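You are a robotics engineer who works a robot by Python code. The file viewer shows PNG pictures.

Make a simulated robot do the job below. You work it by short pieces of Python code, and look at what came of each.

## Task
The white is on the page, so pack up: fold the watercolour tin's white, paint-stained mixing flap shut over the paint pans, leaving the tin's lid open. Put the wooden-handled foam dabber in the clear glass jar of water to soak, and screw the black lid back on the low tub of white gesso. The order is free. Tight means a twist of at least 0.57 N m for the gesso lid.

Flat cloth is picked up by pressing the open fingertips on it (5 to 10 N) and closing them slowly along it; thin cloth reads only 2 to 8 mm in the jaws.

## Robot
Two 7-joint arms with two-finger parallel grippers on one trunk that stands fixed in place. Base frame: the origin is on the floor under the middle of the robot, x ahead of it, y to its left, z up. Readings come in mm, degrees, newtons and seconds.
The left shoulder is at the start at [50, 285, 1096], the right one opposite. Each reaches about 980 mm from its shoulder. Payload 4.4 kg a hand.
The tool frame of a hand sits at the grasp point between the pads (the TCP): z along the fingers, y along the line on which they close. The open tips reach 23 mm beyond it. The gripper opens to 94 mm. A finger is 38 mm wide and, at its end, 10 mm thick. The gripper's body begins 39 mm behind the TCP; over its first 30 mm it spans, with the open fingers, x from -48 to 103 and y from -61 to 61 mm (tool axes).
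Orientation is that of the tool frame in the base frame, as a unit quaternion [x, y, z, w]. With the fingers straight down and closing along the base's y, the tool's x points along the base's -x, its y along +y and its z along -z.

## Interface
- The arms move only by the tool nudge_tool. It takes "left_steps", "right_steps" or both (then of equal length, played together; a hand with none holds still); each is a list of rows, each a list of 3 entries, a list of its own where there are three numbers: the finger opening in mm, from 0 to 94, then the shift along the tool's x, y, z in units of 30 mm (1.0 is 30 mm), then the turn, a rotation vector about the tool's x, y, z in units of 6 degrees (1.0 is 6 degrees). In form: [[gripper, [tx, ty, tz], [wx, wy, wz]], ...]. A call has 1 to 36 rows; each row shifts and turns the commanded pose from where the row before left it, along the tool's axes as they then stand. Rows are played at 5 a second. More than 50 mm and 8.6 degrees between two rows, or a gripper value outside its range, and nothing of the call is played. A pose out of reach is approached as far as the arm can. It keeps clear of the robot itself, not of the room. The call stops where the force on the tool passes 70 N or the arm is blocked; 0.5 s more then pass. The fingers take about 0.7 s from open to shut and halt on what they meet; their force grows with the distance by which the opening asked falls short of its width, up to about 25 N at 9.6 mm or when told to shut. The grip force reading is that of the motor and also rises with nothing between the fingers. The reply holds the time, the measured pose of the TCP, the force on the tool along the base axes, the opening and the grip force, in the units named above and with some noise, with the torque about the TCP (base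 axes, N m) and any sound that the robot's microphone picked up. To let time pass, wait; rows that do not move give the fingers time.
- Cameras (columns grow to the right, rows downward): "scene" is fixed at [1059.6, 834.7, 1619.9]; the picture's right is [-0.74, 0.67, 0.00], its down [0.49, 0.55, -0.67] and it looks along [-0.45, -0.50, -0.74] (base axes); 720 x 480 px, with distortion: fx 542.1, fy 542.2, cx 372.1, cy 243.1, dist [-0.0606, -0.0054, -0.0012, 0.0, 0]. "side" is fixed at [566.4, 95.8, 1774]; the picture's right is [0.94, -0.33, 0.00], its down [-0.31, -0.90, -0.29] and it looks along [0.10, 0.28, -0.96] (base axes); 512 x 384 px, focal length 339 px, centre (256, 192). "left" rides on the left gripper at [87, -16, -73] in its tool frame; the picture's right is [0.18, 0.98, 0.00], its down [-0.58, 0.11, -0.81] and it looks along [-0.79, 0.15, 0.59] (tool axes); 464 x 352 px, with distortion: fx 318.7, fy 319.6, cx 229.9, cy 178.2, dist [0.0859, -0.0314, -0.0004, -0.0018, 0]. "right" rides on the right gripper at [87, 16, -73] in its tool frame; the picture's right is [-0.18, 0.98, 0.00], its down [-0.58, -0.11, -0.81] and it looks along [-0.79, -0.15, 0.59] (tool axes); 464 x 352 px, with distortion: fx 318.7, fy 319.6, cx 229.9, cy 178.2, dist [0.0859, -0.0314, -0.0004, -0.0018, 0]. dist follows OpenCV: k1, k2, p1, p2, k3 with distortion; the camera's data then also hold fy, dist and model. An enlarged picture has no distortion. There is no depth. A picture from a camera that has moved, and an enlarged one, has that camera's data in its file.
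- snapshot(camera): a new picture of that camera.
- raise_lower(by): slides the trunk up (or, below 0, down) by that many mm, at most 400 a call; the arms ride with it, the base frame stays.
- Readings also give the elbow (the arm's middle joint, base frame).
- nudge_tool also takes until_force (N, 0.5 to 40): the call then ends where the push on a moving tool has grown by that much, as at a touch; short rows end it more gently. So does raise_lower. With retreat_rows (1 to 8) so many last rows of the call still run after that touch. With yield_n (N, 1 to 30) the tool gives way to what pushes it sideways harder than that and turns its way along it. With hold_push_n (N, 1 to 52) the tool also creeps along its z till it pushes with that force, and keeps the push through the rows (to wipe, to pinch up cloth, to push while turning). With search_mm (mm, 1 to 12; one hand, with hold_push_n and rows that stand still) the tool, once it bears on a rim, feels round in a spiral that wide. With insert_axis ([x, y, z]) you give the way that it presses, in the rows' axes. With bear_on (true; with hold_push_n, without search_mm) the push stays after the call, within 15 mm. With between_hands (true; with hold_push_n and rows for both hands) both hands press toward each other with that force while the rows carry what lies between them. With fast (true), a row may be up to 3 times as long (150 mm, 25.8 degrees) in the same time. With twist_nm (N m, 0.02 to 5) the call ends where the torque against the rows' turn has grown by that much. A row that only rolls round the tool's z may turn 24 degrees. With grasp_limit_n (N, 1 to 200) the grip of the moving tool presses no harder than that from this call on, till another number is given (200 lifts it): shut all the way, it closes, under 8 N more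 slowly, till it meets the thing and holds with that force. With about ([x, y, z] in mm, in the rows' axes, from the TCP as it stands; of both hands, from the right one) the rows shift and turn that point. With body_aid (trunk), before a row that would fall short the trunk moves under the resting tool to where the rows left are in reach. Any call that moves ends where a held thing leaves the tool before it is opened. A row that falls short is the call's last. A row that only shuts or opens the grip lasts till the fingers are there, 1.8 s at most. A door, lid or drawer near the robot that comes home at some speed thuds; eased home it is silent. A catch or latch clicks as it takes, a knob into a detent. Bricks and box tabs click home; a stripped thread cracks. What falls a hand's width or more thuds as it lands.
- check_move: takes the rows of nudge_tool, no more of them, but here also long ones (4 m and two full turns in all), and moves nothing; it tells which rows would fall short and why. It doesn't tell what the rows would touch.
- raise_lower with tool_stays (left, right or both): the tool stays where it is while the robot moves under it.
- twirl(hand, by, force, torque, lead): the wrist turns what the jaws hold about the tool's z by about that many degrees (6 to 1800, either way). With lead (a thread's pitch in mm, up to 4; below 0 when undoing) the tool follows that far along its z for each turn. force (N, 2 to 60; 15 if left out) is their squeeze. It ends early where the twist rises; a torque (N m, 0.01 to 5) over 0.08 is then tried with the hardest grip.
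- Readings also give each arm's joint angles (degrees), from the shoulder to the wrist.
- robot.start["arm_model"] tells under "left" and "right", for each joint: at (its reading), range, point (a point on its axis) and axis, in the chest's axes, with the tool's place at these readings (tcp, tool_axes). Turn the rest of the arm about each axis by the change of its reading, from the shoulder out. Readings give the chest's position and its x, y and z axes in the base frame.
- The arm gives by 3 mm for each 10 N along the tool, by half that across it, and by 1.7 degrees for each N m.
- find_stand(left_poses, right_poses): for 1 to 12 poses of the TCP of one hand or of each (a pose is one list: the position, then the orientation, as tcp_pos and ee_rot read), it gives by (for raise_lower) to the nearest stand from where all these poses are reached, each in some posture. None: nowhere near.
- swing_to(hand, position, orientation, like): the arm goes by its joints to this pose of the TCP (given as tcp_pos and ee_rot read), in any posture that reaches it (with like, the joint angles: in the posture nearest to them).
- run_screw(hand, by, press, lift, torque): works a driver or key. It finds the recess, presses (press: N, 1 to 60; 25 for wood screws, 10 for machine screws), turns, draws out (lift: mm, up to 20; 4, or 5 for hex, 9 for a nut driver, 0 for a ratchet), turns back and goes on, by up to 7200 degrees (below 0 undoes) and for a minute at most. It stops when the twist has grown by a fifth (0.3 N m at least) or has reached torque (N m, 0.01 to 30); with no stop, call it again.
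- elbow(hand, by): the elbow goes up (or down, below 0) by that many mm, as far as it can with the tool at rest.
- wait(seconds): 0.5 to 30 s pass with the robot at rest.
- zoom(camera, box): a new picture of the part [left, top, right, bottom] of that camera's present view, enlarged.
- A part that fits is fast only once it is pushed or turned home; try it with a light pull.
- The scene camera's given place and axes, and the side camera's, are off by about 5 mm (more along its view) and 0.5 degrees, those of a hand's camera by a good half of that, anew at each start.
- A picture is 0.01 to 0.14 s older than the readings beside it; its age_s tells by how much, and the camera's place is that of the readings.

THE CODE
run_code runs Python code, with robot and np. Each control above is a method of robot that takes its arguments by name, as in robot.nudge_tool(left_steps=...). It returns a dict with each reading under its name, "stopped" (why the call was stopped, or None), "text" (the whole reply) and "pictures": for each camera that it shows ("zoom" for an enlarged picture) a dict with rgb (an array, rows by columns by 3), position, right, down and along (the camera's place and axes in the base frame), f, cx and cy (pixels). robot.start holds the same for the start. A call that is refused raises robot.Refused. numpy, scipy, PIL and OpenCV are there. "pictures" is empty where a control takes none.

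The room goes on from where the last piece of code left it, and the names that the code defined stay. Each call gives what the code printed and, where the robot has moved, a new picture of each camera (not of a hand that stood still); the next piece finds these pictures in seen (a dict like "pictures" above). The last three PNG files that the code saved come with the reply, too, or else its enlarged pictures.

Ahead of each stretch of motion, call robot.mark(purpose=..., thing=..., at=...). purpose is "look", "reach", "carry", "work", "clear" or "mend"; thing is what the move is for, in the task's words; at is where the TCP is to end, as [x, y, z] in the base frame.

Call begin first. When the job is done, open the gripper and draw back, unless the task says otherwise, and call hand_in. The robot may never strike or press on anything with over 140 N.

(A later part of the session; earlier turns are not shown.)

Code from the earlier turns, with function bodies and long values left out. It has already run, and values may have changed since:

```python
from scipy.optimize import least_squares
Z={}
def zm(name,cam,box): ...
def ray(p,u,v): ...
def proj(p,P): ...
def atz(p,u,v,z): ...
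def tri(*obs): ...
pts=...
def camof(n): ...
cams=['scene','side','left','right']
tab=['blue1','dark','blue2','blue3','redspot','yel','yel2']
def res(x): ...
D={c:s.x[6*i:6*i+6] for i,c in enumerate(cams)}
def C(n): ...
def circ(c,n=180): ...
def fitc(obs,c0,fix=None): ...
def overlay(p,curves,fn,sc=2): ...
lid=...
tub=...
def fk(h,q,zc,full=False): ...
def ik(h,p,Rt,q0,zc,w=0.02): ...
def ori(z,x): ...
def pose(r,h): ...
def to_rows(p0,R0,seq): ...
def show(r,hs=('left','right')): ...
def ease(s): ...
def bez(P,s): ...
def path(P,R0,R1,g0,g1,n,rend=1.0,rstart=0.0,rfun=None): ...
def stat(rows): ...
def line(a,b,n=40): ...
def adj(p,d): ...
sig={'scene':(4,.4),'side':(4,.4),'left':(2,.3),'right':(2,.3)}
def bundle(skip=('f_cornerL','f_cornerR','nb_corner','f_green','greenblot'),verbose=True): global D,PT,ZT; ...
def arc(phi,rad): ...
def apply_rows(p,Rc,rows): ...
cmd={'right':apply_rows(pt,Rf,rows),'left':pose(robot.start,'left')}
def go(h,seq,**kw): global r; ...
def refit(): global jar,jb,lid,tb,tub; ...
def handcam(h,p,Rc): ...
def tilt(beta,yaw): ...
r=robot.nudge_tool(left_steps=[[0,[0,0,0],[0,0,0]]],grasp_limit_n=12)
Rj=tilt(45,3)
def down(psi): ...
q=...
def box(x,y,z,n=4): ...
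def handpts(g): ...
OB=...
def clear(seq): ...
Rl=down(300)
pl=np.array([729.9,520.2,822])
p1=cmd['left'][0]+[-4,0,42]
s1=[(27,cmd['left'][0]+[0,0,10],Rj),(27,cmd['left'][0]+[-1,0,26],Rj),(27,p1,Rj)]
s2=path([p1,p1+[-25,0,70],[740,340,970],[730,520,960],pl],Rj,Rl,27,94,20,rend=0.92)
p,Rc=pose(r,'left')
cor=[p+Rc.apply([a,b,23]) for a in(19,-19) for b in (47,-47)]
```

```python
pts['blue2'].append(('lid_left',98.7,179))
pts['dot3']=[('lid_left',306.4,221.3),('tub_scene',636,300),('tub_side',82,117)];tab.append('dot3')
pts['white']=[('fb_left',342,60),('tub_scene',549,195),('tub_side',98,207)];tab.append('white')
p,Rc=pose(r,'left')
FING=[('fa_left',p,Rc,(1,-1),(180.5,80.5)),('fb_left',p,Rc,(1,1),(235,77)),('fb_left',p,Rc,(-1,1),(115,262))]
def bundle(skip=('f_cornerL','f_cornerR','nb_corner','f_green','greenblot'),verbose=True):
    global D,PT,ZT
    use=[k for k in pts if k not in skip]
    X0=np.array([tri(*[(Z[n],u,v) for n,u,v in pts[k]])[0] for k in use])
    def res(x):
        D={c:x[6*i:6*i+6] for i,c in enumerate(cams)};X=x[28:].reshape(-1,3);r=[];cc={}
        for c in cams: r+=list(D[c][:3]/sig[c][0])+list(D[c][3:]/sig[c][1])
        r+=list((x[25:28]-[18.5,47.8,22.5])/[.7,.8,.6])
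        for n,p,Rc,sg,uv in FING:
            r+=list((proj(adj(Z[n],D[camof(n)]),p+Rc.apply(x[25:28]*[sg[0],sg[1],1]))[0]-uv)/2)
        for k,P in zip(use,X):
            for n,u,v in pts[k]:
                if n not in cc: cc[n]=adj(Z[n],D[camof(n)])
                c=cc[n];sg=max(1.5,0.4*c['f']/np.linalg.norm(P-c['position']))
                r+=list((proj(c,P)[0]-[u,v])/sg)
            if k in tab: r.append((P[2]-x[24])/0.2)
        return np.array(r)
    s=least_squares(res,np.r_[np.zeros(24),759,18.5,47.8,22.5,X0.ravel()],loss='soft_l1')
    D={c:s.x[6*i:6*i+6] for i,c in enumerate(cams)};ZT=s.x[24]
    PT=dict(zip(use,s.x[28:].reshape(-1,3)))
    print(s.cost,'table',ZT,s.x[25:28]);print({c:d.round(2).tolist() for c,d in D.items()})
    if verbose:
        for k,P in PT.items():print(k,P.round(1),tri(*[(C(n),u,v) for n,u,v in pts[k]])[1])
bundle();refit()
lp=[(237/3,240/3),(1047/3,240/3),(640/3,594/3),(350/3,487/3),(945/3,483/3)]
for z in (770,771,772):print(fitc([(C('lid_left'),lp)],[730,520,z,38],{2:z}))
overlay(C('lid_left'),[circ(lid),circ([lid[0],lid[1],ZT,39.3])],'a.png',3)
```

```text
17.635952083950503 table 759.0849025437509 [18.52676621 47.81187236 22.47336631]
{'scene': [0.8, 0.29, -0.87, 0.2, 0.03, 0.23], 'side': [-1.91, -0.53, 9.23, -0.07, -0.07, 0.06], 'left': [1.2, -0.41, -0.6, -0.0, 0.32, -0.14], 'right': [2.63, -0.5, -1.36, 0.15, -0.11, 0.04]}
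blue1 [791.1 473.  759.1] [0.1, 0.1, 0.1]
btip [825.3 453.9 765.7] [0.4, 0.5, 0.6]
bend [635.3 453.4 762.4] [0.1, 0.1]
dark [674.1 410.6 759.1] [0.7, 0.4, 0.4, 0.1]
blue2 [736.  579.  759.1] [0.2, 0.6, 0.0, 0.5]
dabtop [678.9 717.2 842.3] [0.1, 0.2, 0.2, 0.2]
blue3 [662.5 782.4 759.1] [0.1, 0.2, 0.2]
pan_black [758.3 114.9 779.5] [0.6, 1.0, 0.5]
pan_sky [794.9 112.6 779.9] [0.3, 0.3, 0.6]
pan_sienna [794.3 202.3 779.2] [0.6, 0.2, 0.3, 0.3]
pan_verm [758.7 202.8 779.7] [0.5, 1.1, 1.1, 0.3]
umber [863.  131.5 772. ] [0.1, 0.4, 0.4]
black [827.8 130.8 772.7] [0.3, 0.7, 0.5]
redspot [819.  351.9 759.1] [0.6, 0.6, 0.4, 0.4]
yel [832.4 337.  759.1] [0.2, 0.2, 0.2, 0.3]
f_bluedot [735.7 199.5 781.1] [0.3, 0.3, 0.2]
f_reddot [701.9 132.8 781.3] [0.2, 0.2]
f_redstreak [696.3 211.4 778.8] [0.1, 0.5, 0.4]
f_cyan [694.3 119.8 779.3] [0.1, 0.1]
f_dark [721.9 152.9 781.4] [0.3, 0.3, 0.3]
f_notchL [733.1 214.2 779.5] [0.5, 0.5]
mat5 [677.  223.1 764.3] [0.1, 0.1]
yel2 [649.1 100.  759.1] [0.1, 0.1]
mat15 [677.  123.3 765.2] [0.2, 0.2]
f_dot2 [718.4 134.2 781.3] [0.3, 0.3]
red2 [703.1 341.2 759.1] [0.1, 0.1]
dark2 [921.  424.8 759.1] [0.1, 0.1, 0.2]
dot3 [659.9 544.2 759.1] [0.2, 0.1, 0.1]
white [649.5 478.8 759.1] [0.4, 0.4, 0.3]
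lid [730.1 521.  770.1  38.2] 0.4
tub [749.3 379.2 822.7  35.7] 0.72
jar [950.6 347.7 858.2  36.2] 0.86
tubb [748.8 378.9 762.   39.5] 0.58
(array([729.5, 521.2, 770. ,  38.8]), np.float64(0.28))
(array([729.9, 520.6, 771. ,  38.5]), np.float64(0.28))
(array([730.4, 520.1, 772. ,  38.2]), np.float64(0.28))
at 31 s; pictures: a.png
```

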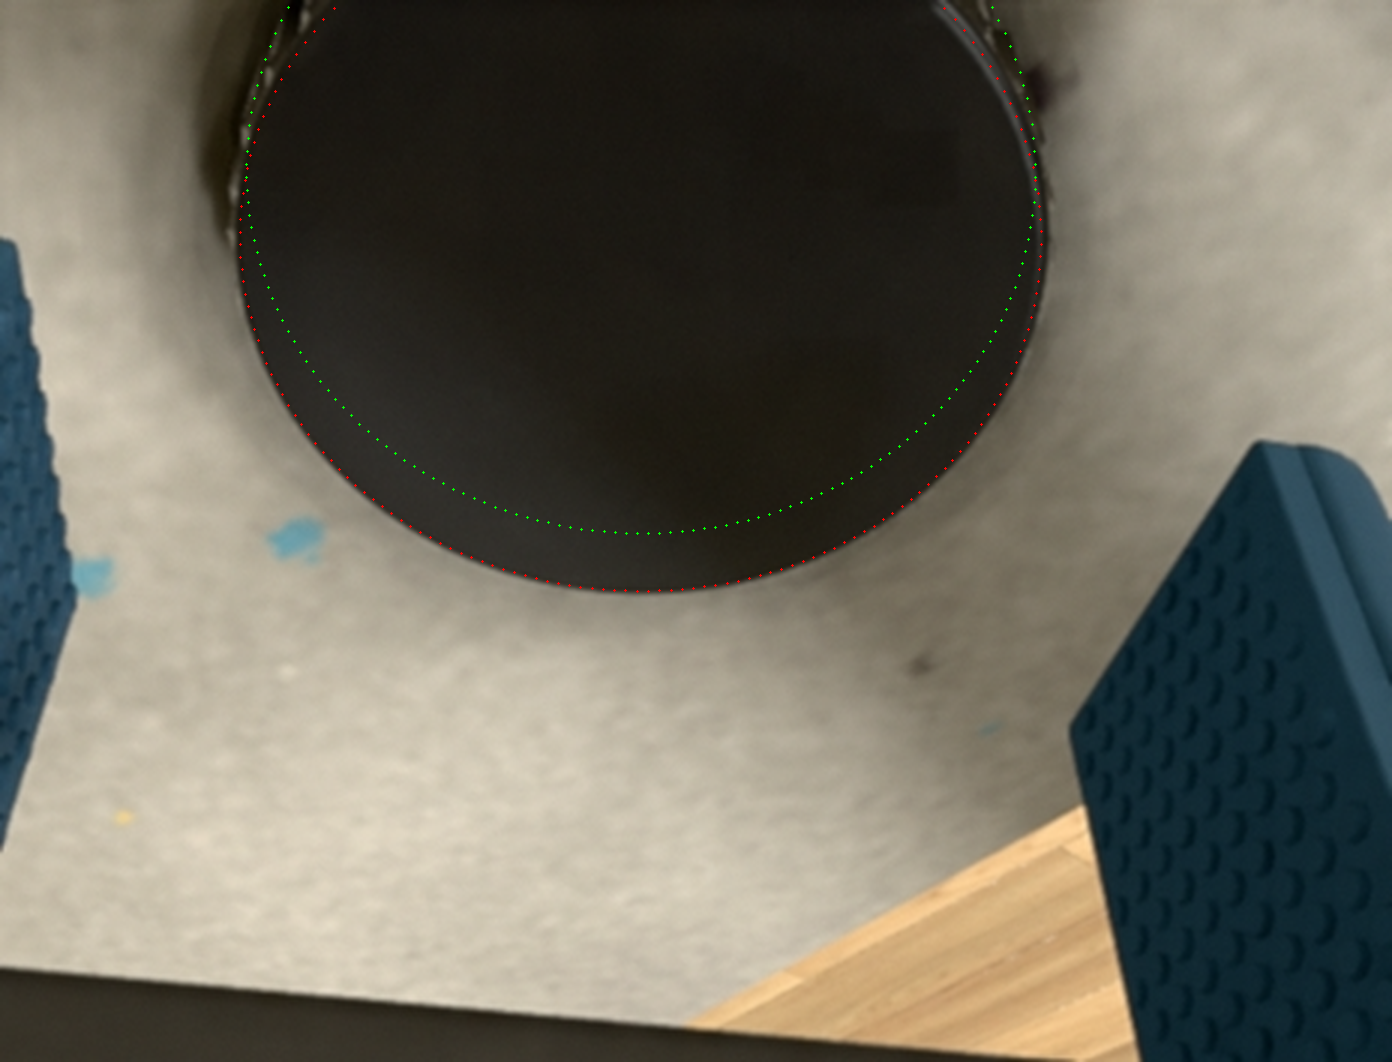

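```python
b=np.array([729.8,520.6,0])
robot.mark(purpose='reach',thing='black gesso lid',at=[729.8,520.6,783.0])
go('left',[(94,b+[0,0,z],Rl) for z in (810,798,790,785.5,782.8)],until_force=3)
zm('lid_left2','left',[40,0,420,260]);zm('lid_scene2','scene',[345,340,440,420])
```

```text
5 rows; max step 12.0 mm 0.0 deg
t 33.2 stopped None chest [-0.4, -0.5, 1093.8]
left {'tcp_pos': [730.3, 522.5, 784.1], 'ee_rot': [0.866, -0.501, -0.001, -0.001], 'wrist_force': [-0.5, -0.2, -0.6], 'torque': [0.0, -0.02, 0.02], 'opening': 93.9, 'finger_force': 0.0, 'joint angles': [71.3, 46.7, -76.8, 58.3, 79.4, -82.8, 130.7], 'elbow': [339.7, 577.5, 1001.9]}
["left joints allow a turn about the tool's z of: [300.0, -40.0]"]
err [0.5 1.9 1.3] [ 0.16  0.04 -0.1 ]
at 33 s; pictures: scene, left, side, 071_zoom.png, 072_zoom.png
```

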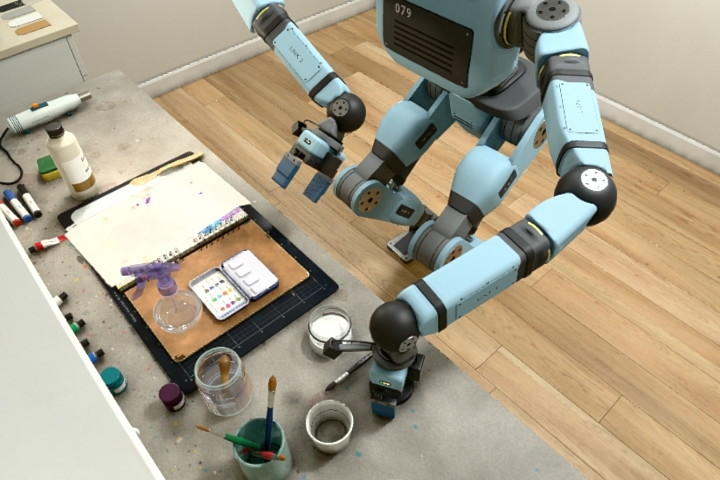

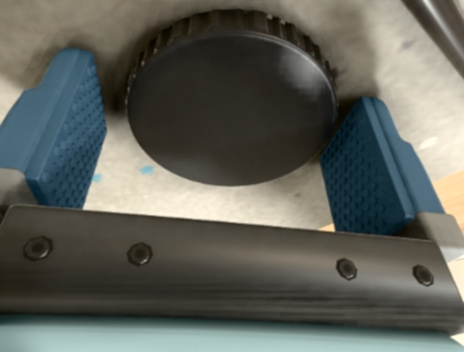

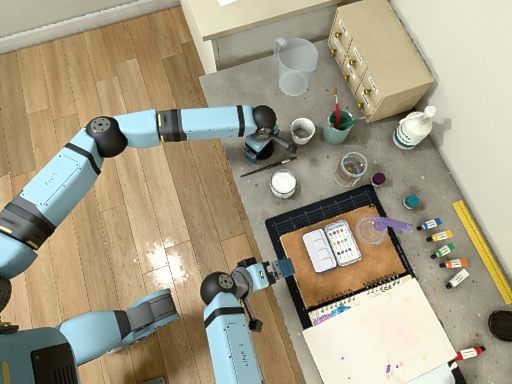

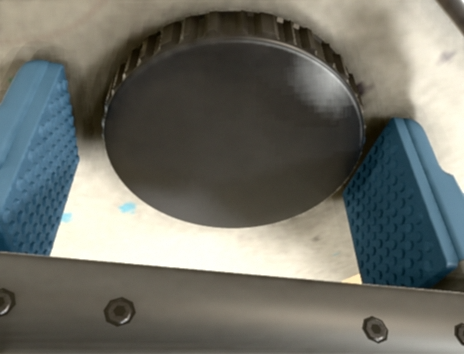

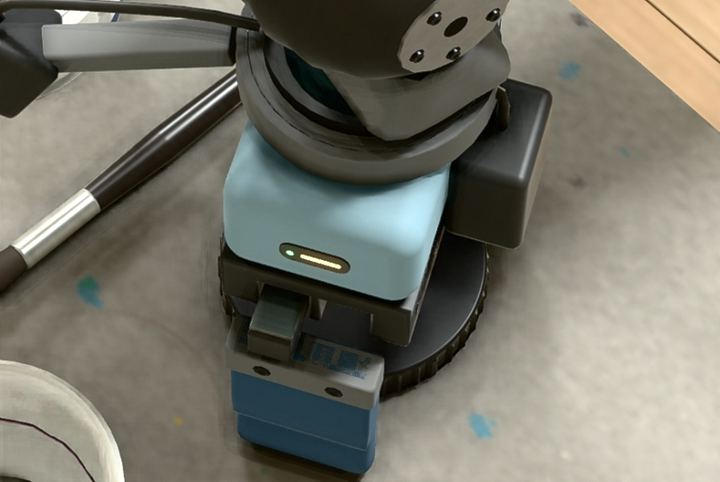

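```python
pg=cmd['left'][0]+[-0.3,-1.7,-0.8]
robot.mark(purpose='reach',thing='black gesso lid',at=pg.tolist())
go('left',[(86,pg,Rl),(84,pg,Rl),(0,pg,Rl),(0,pg,Rl)],grasp_limit_n=200)
zm('lid_left3','left',[90,0,390,230])
p,Rc=pose(r,'left');overlay(C('lid_left3'),[circ([p[0],p[1],770.3,38.4]),circ([p[0],p[1],ZT,40])],'a.png',3)
```

```text
4 rows; max step 1.9 mm 0.0 deg
t 34.6 stopped None chest [-0.5, -0.5, 1093.8]
left {'tcp_pos': [728.6, 521.5, 783.3], 'ee_rot': [0.866, -0.501, -0.001, 0.0], 'wrist_force': [-0.3, 0.3, 0.6], 'mean force': [-0.09, -0.03, -0.13], 'torque': [0.01, -0.02, -0.01], 'opening': 76.3, 'finger_force': 25.3, 'joint angles': [71.1, 46.8, -76.8, 58.7, 79.3, -82.8, 131.0], 'elbow': [336.9, 577.9, 1000.0]}
["left joints allow a turn about the tool's z of: [300.0, -40.0]"]
err [-0.9  2.6  1.3] [ 0.06  0.1  -0.1 ]
at 35 s; pictures: scene, left, side, a.png
```

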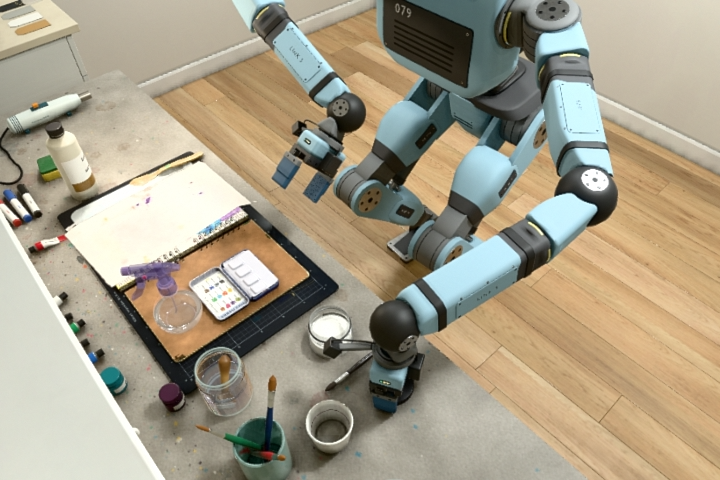

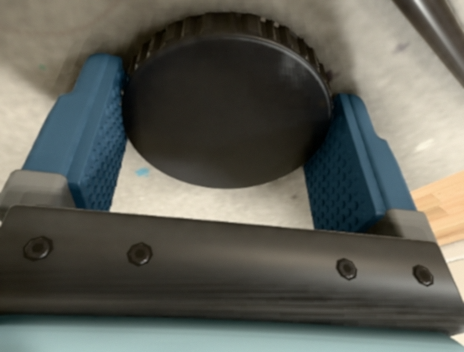

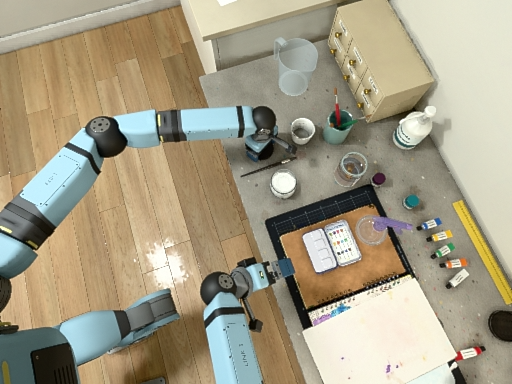

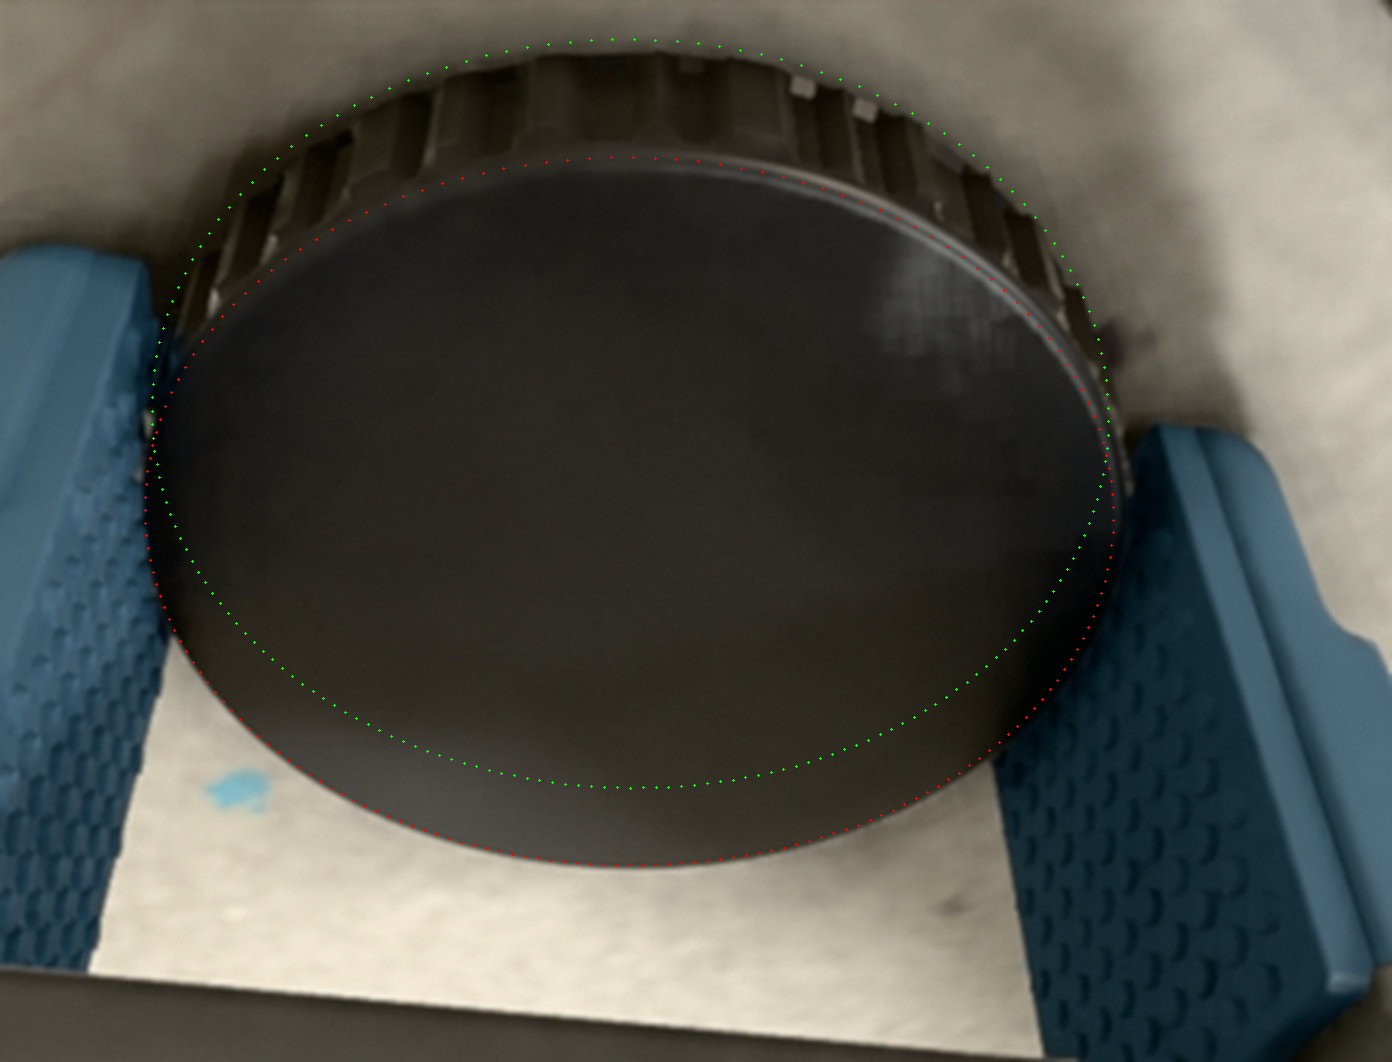

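```python
zm('tub_right0','right',[210,110,350,220])
Rt=down(315);ptb=np.array([749.0,378.3,855.0])
c0=cmd['left'][0]
seq=path([c0,c0+[0,0,110],[749,385,905],ptb],Rl,Rt,0,0,12,rstart=0.1,rend=0.9)
print([s[1].round().tolist() for s in seq],clear([(77,a,b) for _,a,b in seq]))
robot.mark(purpose='carry',thing='black gesso lid',at=ptb.tolist())
go('left',seq)
zm('lt_left','left',[90,0,390,230]);zm('lt_right','right',[200,110,340,220]);zm('lt_scene','scene',[285,285,385,365])
p,Rc=pose(r,'left')
for n,f in (('lt_left','a.png'),('lt_right','b.png'),('lt_scene','c.png')):
    overlay(C(n),[circ([p[0],p[1],p[2]-13,38.4]),circ([p[0],p[1],p[2]-24,39.5]),circ(tub)],f,3 if n!='lt_scene' else 2)
```

```text
[[730.0, 519.0, 790.0], [730.0, 517.0, 804.0], [730.0, 512.0, 821.0], [732.0, 503.0, 839.0], [734.0, 489.0, 857.0], [737.0, 470.0, 871.0], [740.0, 448.0, 880.0], [743.0, 425.0, 883.0], [746.0, 405.0, 881.0], [748.0, 389.0, 873.0], [749.0, 381.0, 863.0], [749.0, 378.0, 855.0]] {'jar': 84, 'tub': 8, 'cup': 39, 'mug': 126, 'blue': 83, 'spray': 133}
12 rows; max step 23.9 mm 1.8 deg
t 37.5 stopped None chest [0.2, -0.2, 1093.9]
left {'tcp_pos': [747.6, 378.2, 856.4], 'ee_rot': [0.923, -0.386, 0.0, 0.0], 'wrist_force': [0.0, -0.3, -0.3], 'torque': [0.02, 0.01, 0.03], 'opening': 76.3, 'finger_force': 25.3, 'joint angles': [76.1, 39.1, -75.7, 66.3, 78.0, -90.6, 160.5], 'elbow': [381.2, 534.0, 1017.7]}
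["left joints allow a turn about the tool's z of: [330.0, -10.0]"]
err [-1.4 -0.1  1.4] [ 0.    0.   -0.39]
at 37 s; pictures: scene, left, side, a.png, b.png, c.png
```

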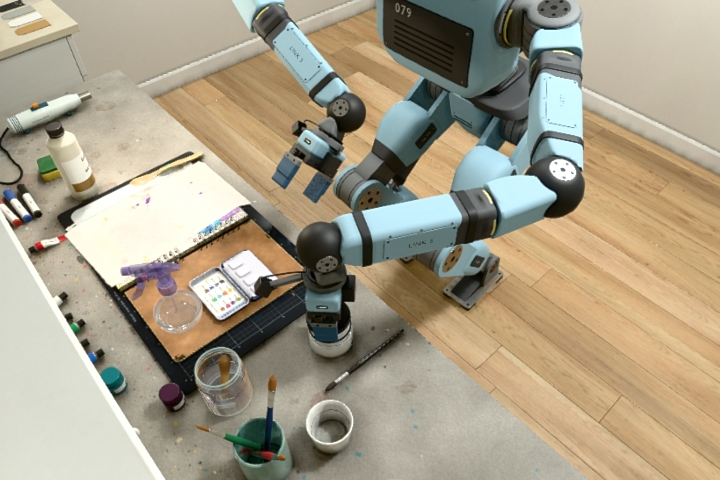

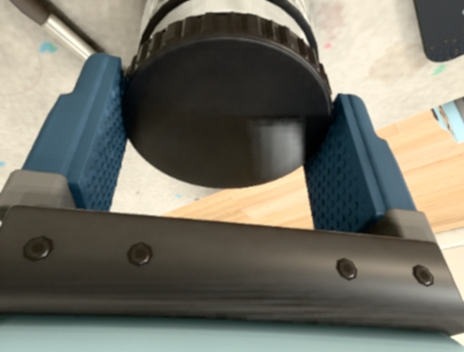

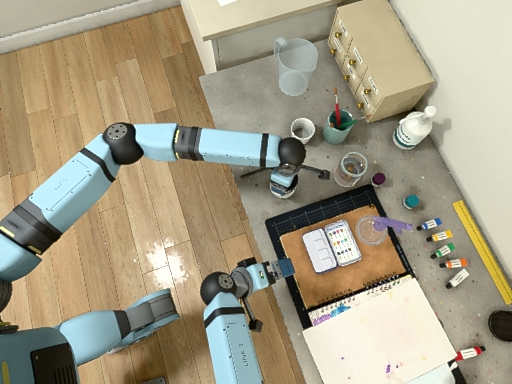

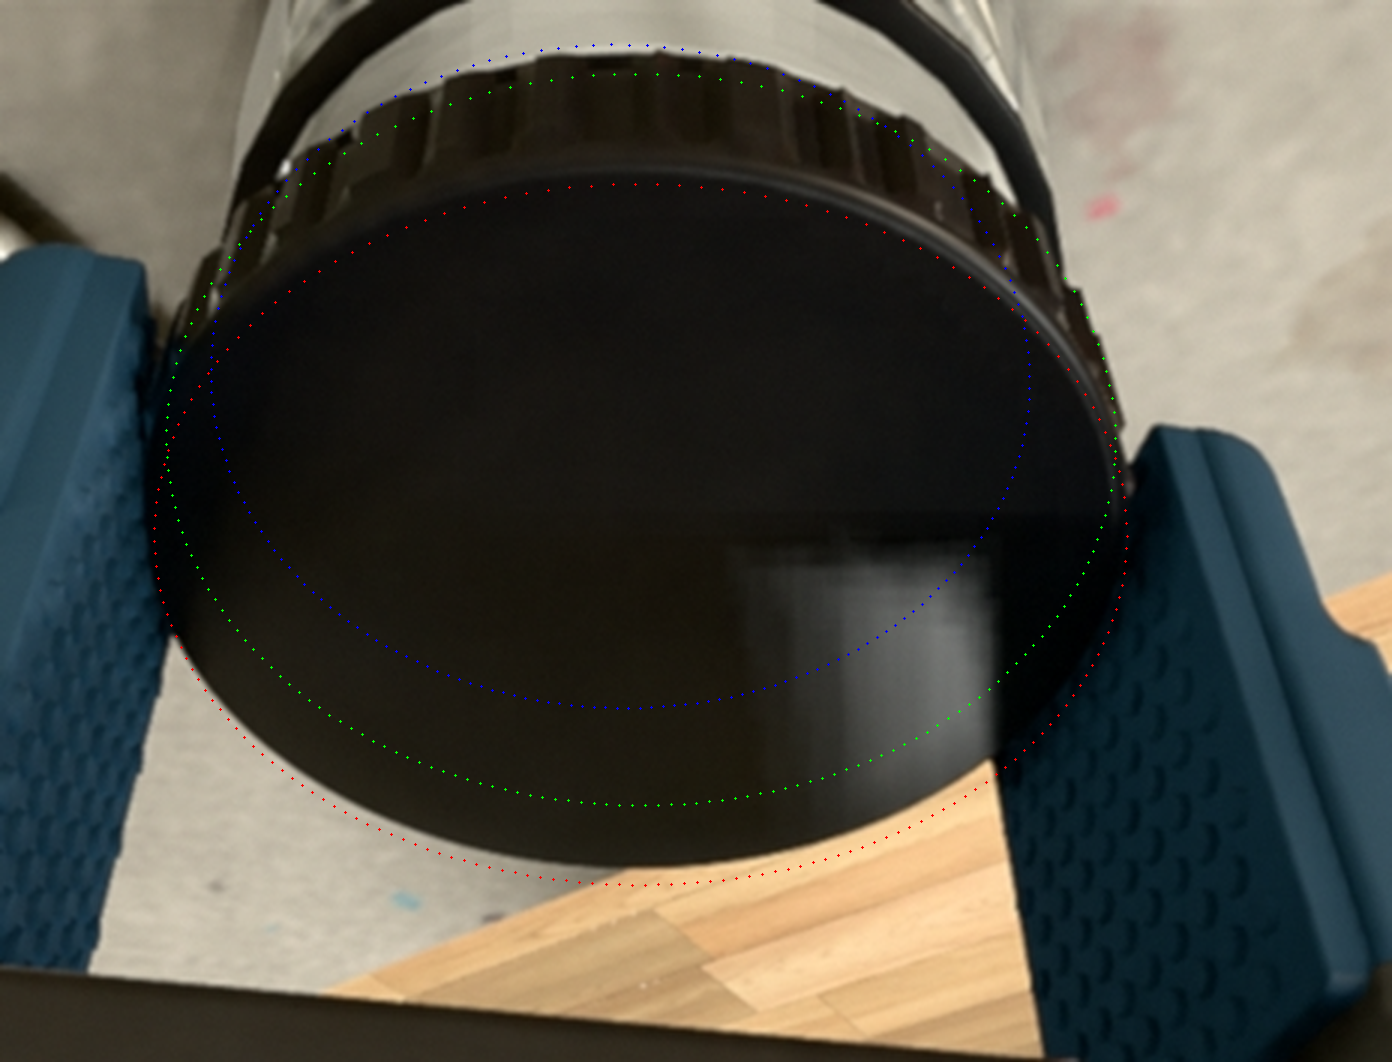

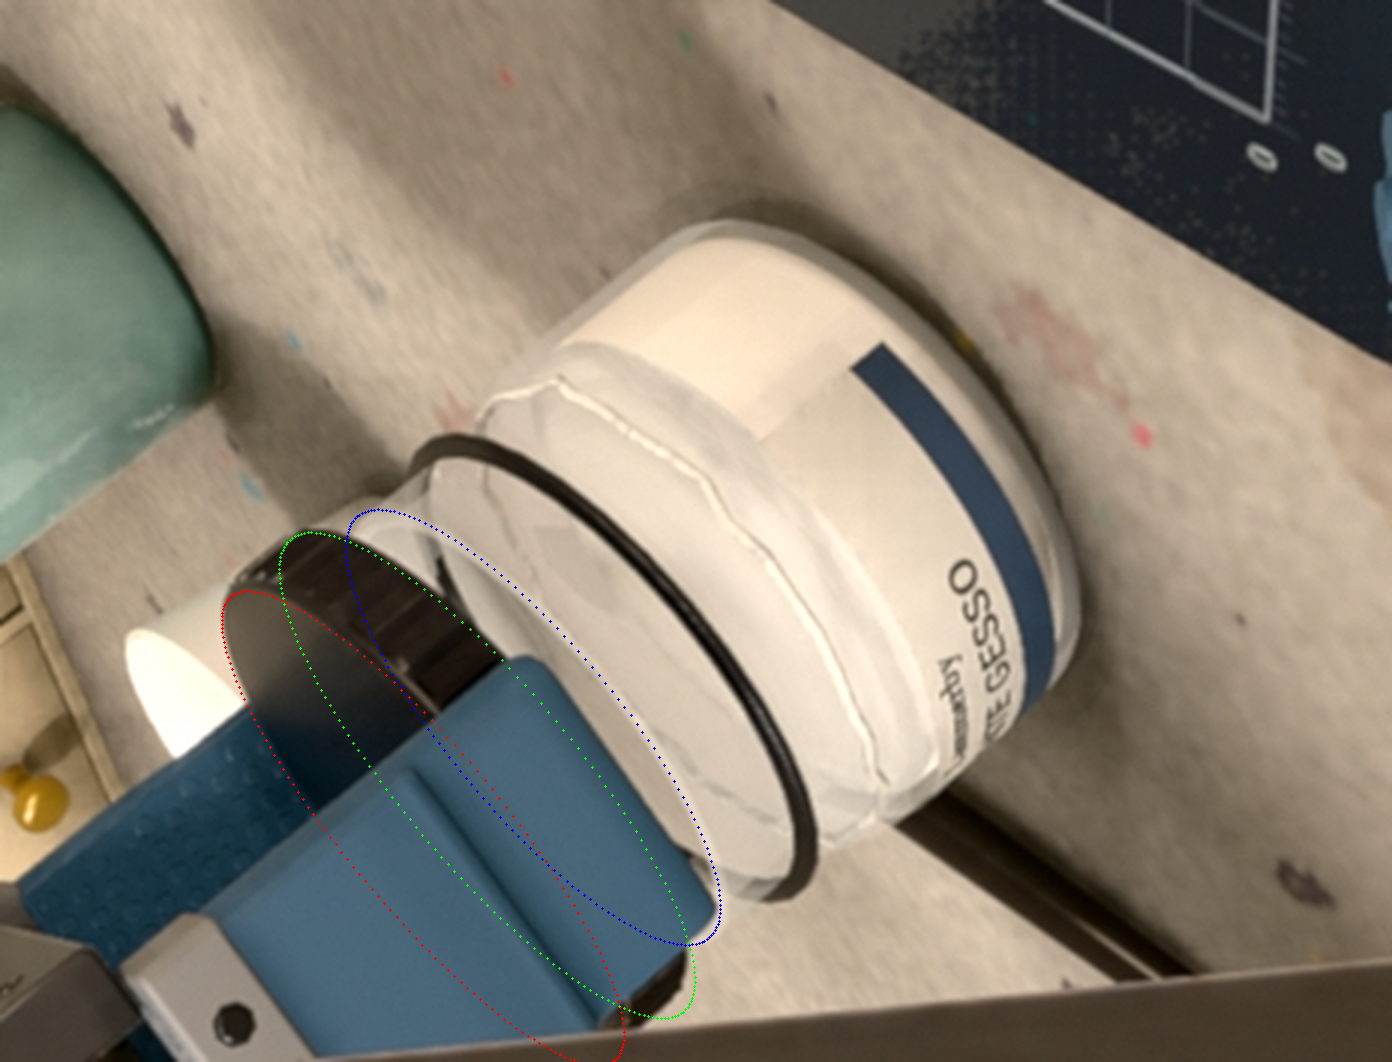

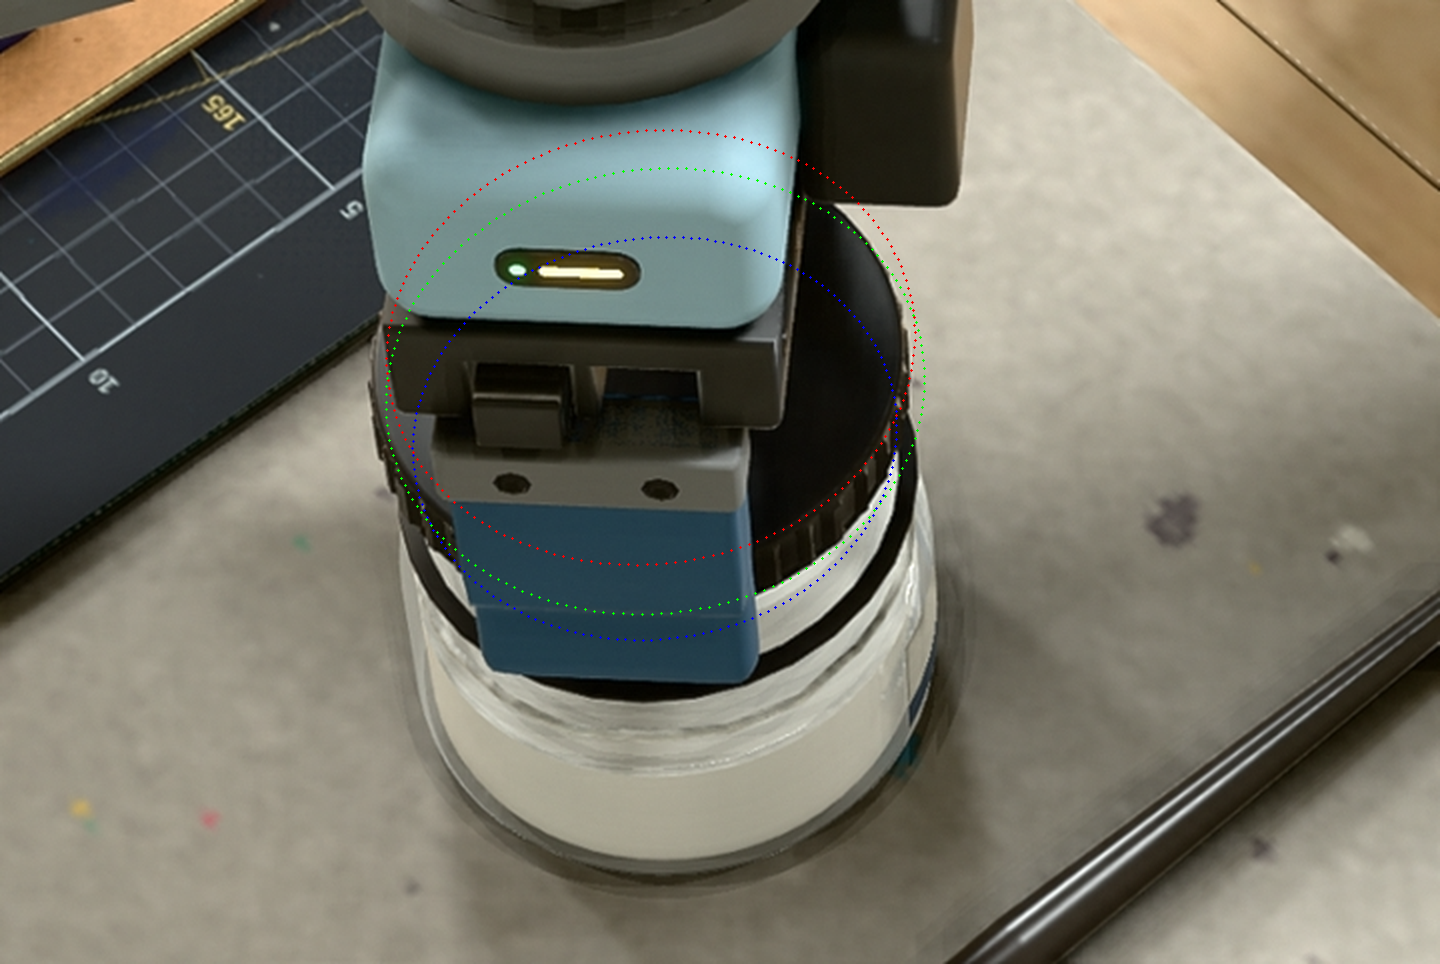

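```python
def s(l,k): return [((u/k)-0.5,(v/k)-0.5) for u,v in l]
rs=robot.snapshot(camera='left');print(rs.keys());print(rs.get('left_tcp_pos'),rs.get('left_ee_rot'))
ring=[(C('lt_right'),s([(452,433),(818,850),(640,545),(770,902)],3)),(C('lt_left'),s([(242,170),(300,65),(370,3),(915,3),(990,80),(1052,200)],3)),(C('lt_scene'),s([(403,535),(918,470),(640,700),(800,652),(450,620)],2)),(C('tub_scene'),[(153,125),(326,110),(235,193)]),(C('tub_side'),[(234,272),(361,275),(297,331)])]
rg,e=fitc(ring,[749,379,811,38.5]);print('ring',rg,e)
for o in ring: print('  single',fitc([o],rg,{2:rg[2],3:rg[3]}))
lt=[(C('lt_left'),s([(150,500),(640,866),(1128,520),(300,780),(960,780),(640,155)],3)),(C('lt_right'),s([(222,620),(245,705),(250,590),(400,680)],3)),(C('lt_scene'),s([(372,370),(903,330),(870,235),(830,490)],2))]
lg,e=fitc(lt,[749,379,843,38.5]);print('lid',lg,e)
for o in lt: print('  single',fitc([o],lg,{2:lg[2],3:lg[3]}))
overlay(C('lt_left'),[circ(lg),circ(rg)],'a.png',3);overlay(C('lt_scene'),[circ(lg),circ(rg)],'b.png',2)
```

```text
dict_keys(['stopped', 'text', 'taken', 'pictures'])
None None
ring [748.3 378.  809.6  38.8] 0.49
  single (array([747.9, 378. , 809.6,  38.8]), np.float64(0.3))
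  single (array([748. , 377.9, 809.6,  38.8]), np.float64(0.09))
  single (array([748.6, 377.5, 809.6,  38.8]), np.float64(0.27))
  single (array([748.8, 378.3, 809.6,  38.8]), np.float64(0.05))
  single (array([748.5, 379.3, 809.6,  38.8]), np.float64(0.27))
lid [749.2 377.6 843.   38.2] 0.72
  single (array([749.5, 377.5, 843. ,  38.2]), np.float64(0.51))
  single (array([748.7, 377.9, 843. ,  38.2]), np.float64(0.94))
  single (array([749.1, 377.1, 843. ,  38.2]), np.float64(0.17))
at 37 s; pictures: a.png, b.png
```

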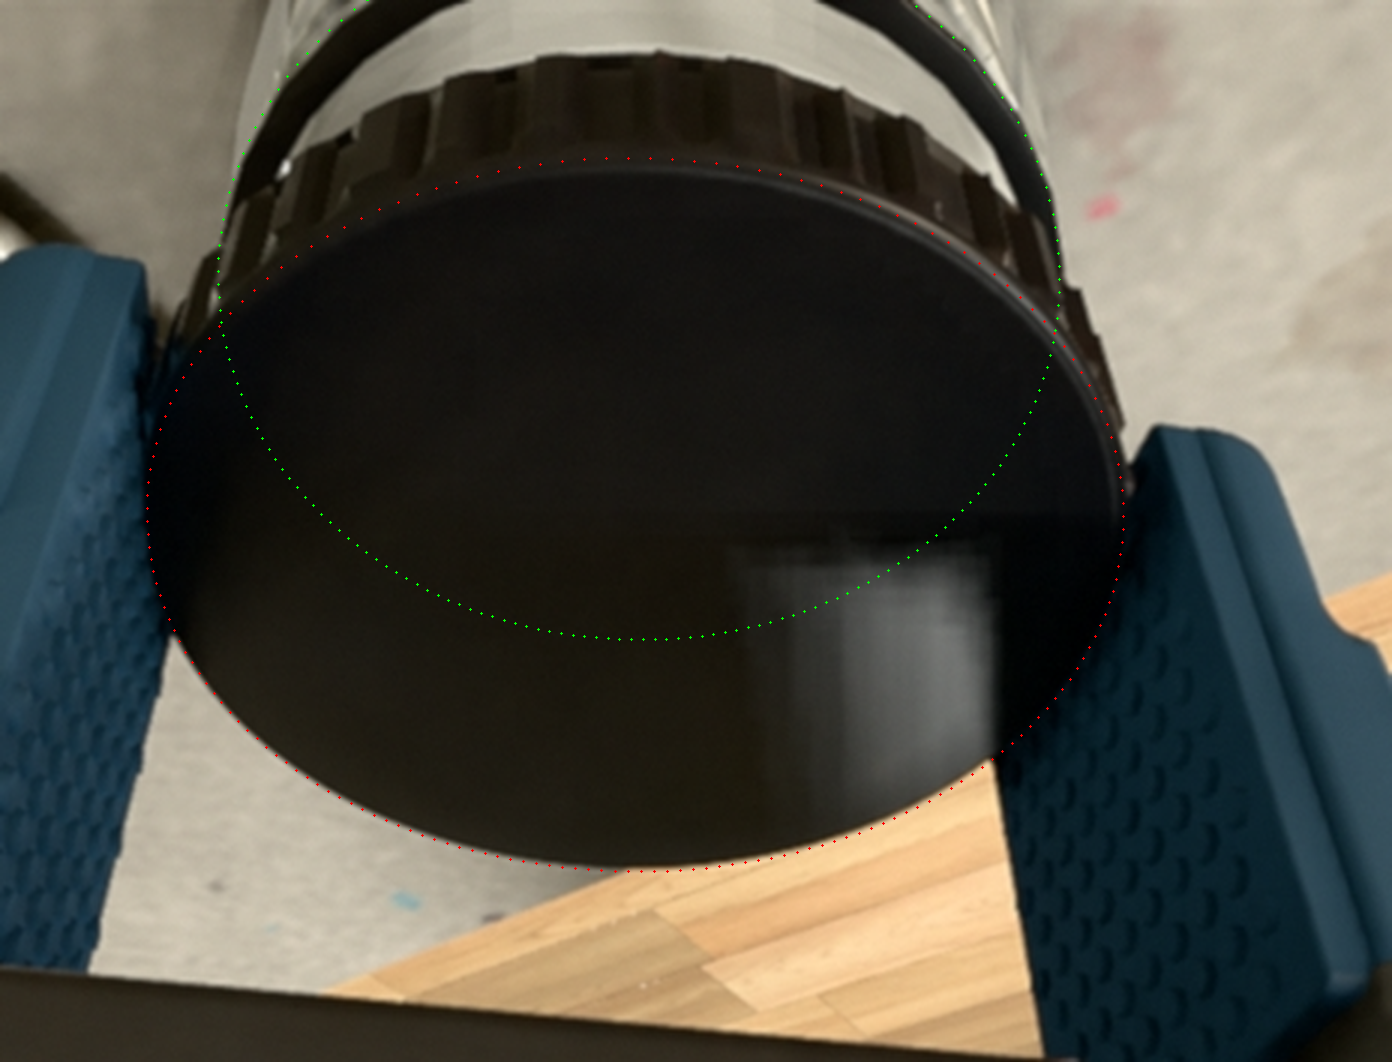

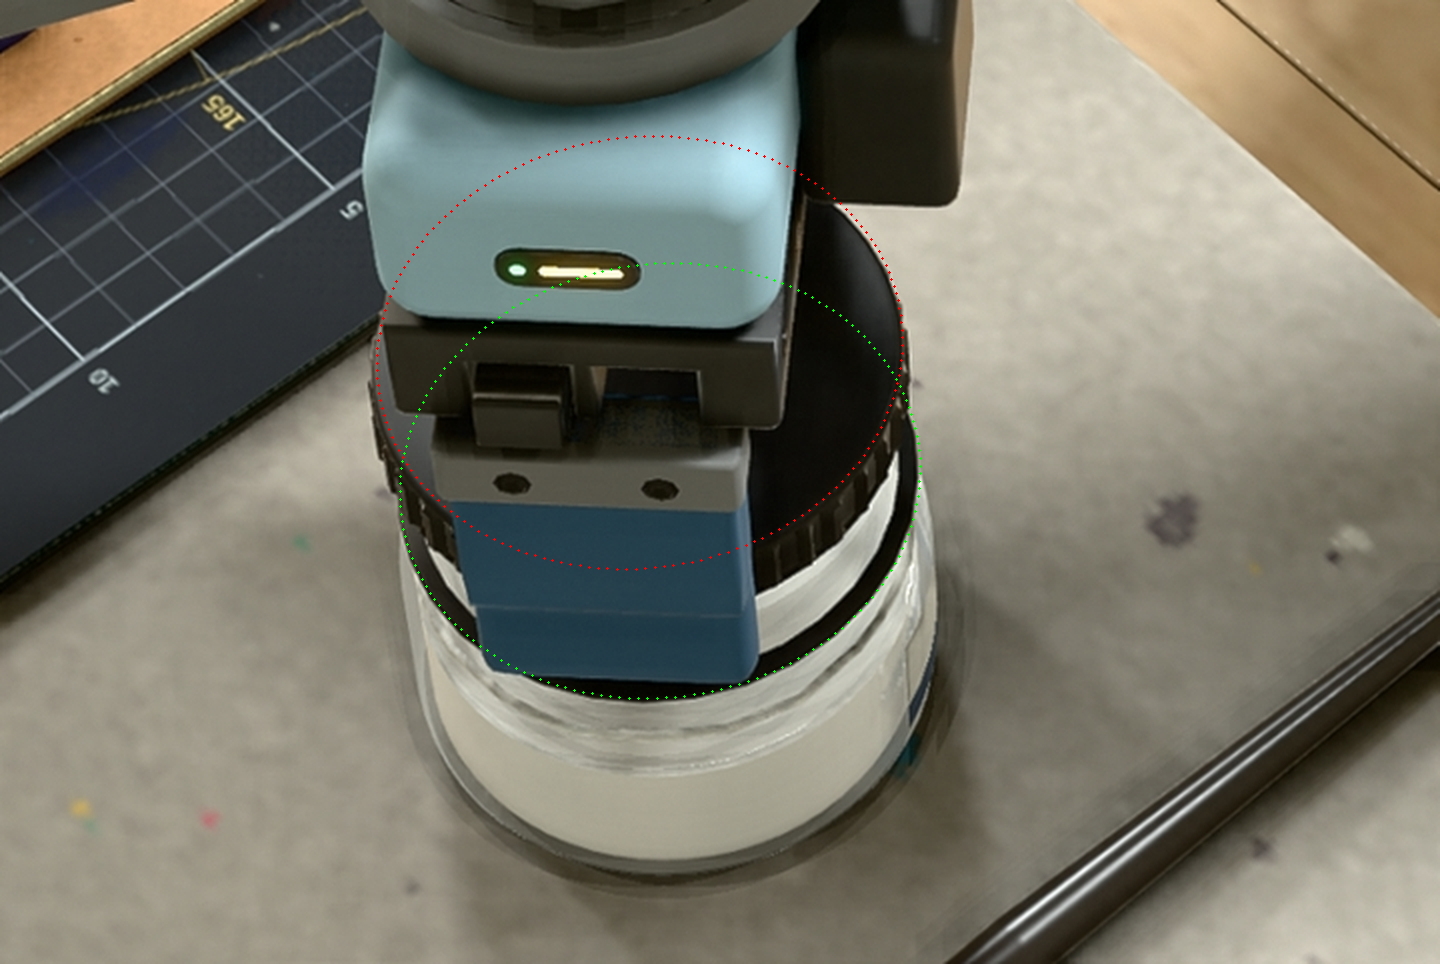

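```python
b=np.array([748.1,378.6,0])
robot.mark(purpose='carry',thing='black gesso lid',at=[748.1,378.6,840.0])
go('left',[(0,b+[0,0,z],Rt) for z in (852,849,847,845,843.5,842,840.5,839,837.5,836,834.5)],until_force=4)
zm('lt_right','right',[200,110,340,220]);zm('lt_scene','scene',[285,285,385,365]);
```

```text
11 rows; max step 3.1 mm 0.0 deg
t 39.9 stopped stopped in row 10 (left hand): the force on the tool changed by as much as was asked; the commanded pose now lies on the row's line, as far along as the tool got chest [0.1, -0.3, 1093.8]
left {'tcp_pos': [748.6, 379.7, 843.0], 'ee_rot': [0.923, -0.386, -0.001, 0.0], 'wrist_force': [-0.1, -0.8, 0.4], 'torque': [0.05, 0.01, -0.03], 'opening': 76.3, 'finger_force': 24.9, 'joint angles': [75.0, 38.8, -75.5, 65.6, 77.4, -89.6, 160.1], 'elbow': [378.3, 532.6, 1012.3]}
["left joints allow a turn about the tool's z of: [330.0, -10.0]", "stopped in row 10 (left hand): the force on the tool changed by as much as was asked; the commanded pose now lies on the row's line, as far along as the tool got"]
err [0.5 1.1 8.5] [ 0.04  0.11 -0.39]
at 40 s; pictures: scene, left, side, 085_zoom.png, 086_zoom.png
```

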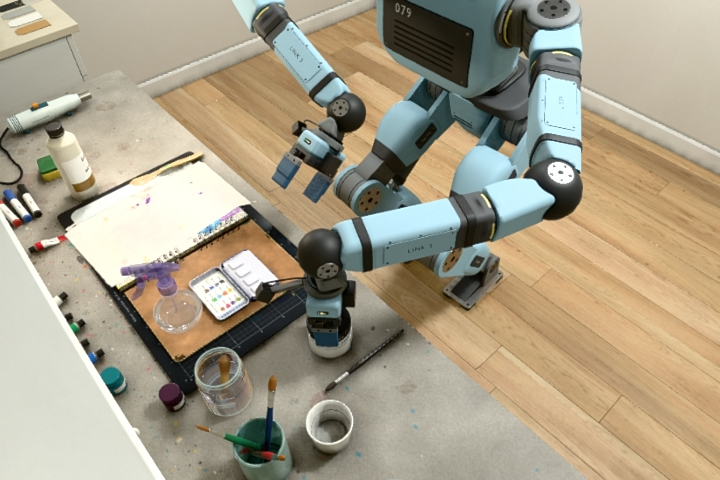

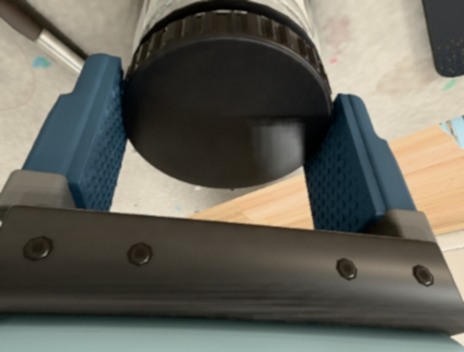

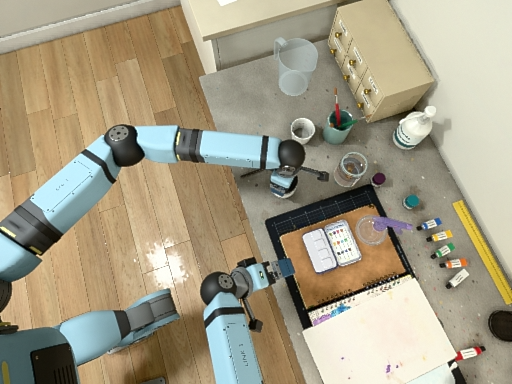

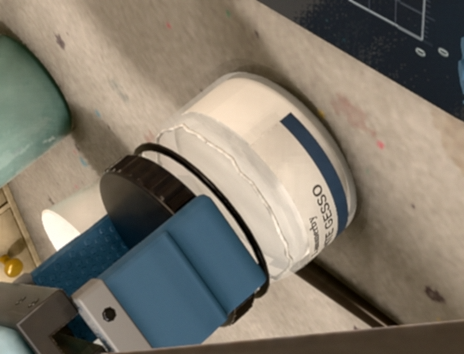

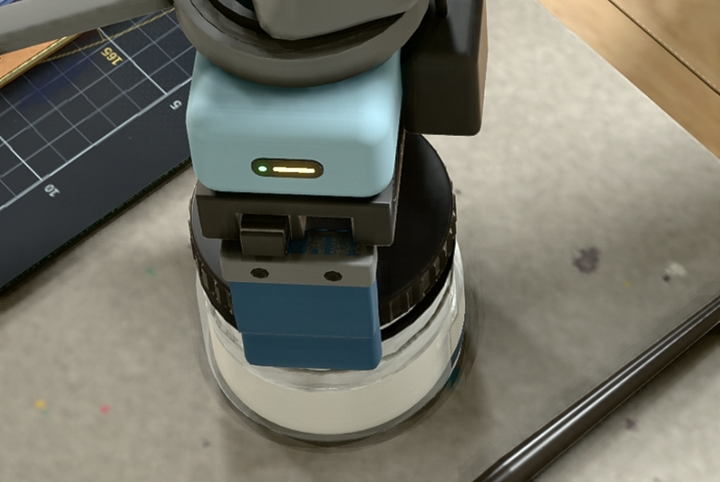

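```python
robot.mark(purpose='work',thing='black gesso lid',at=[748.6,379.2,839.0])
rows=[[0,[0,0,0],[0,0,0]]]*2+[[0,[0,0,0],[0,0,w]] for w in [1,2]+[2.5]*10+[2]]
r=robot.nudge_tool(left_steps=rows,hold_push_n=10,twist_nm=0.5,bear_on=True);show(r,['left'])
def head(r):
    x=pose(r,'left')[1].apply([1,0,0]);return np.degrees(np.arctan2(x[1],x[0]))%360
print(head(r))
zm('lt_right','right',[200,110,340,220]);zm('lt_scene','scene',[285,285,385,365]);
```

```text
t 43.3 stopped None chest [-1.6, 0.1, 1094.9]
left {'tcp_pos': [747.9, 378.1, 839.7], 'ee_rot': [0.381, 0.925, 0.0, 0.001], 'wrist_force': [-1.7, -0.6, 10.1], 'still pressing with': 10, 'torque': [0.02, 0.08, 0.09], 'opening': 76.3, 'finger_force': 24.9, 'joint angles': [75.4, 38.9, -76.8, 65.6, 78.2, -88.8, -19.2], 'elbow': [380.6, 535.1, 1011.9]}
["left joints allow a turn about the tool's z of: [150.0, -190.0]"]
135.22722855250387
at 43 s; pictures: scene, left, side, 089_zoom.png, 090_zoom.png
```

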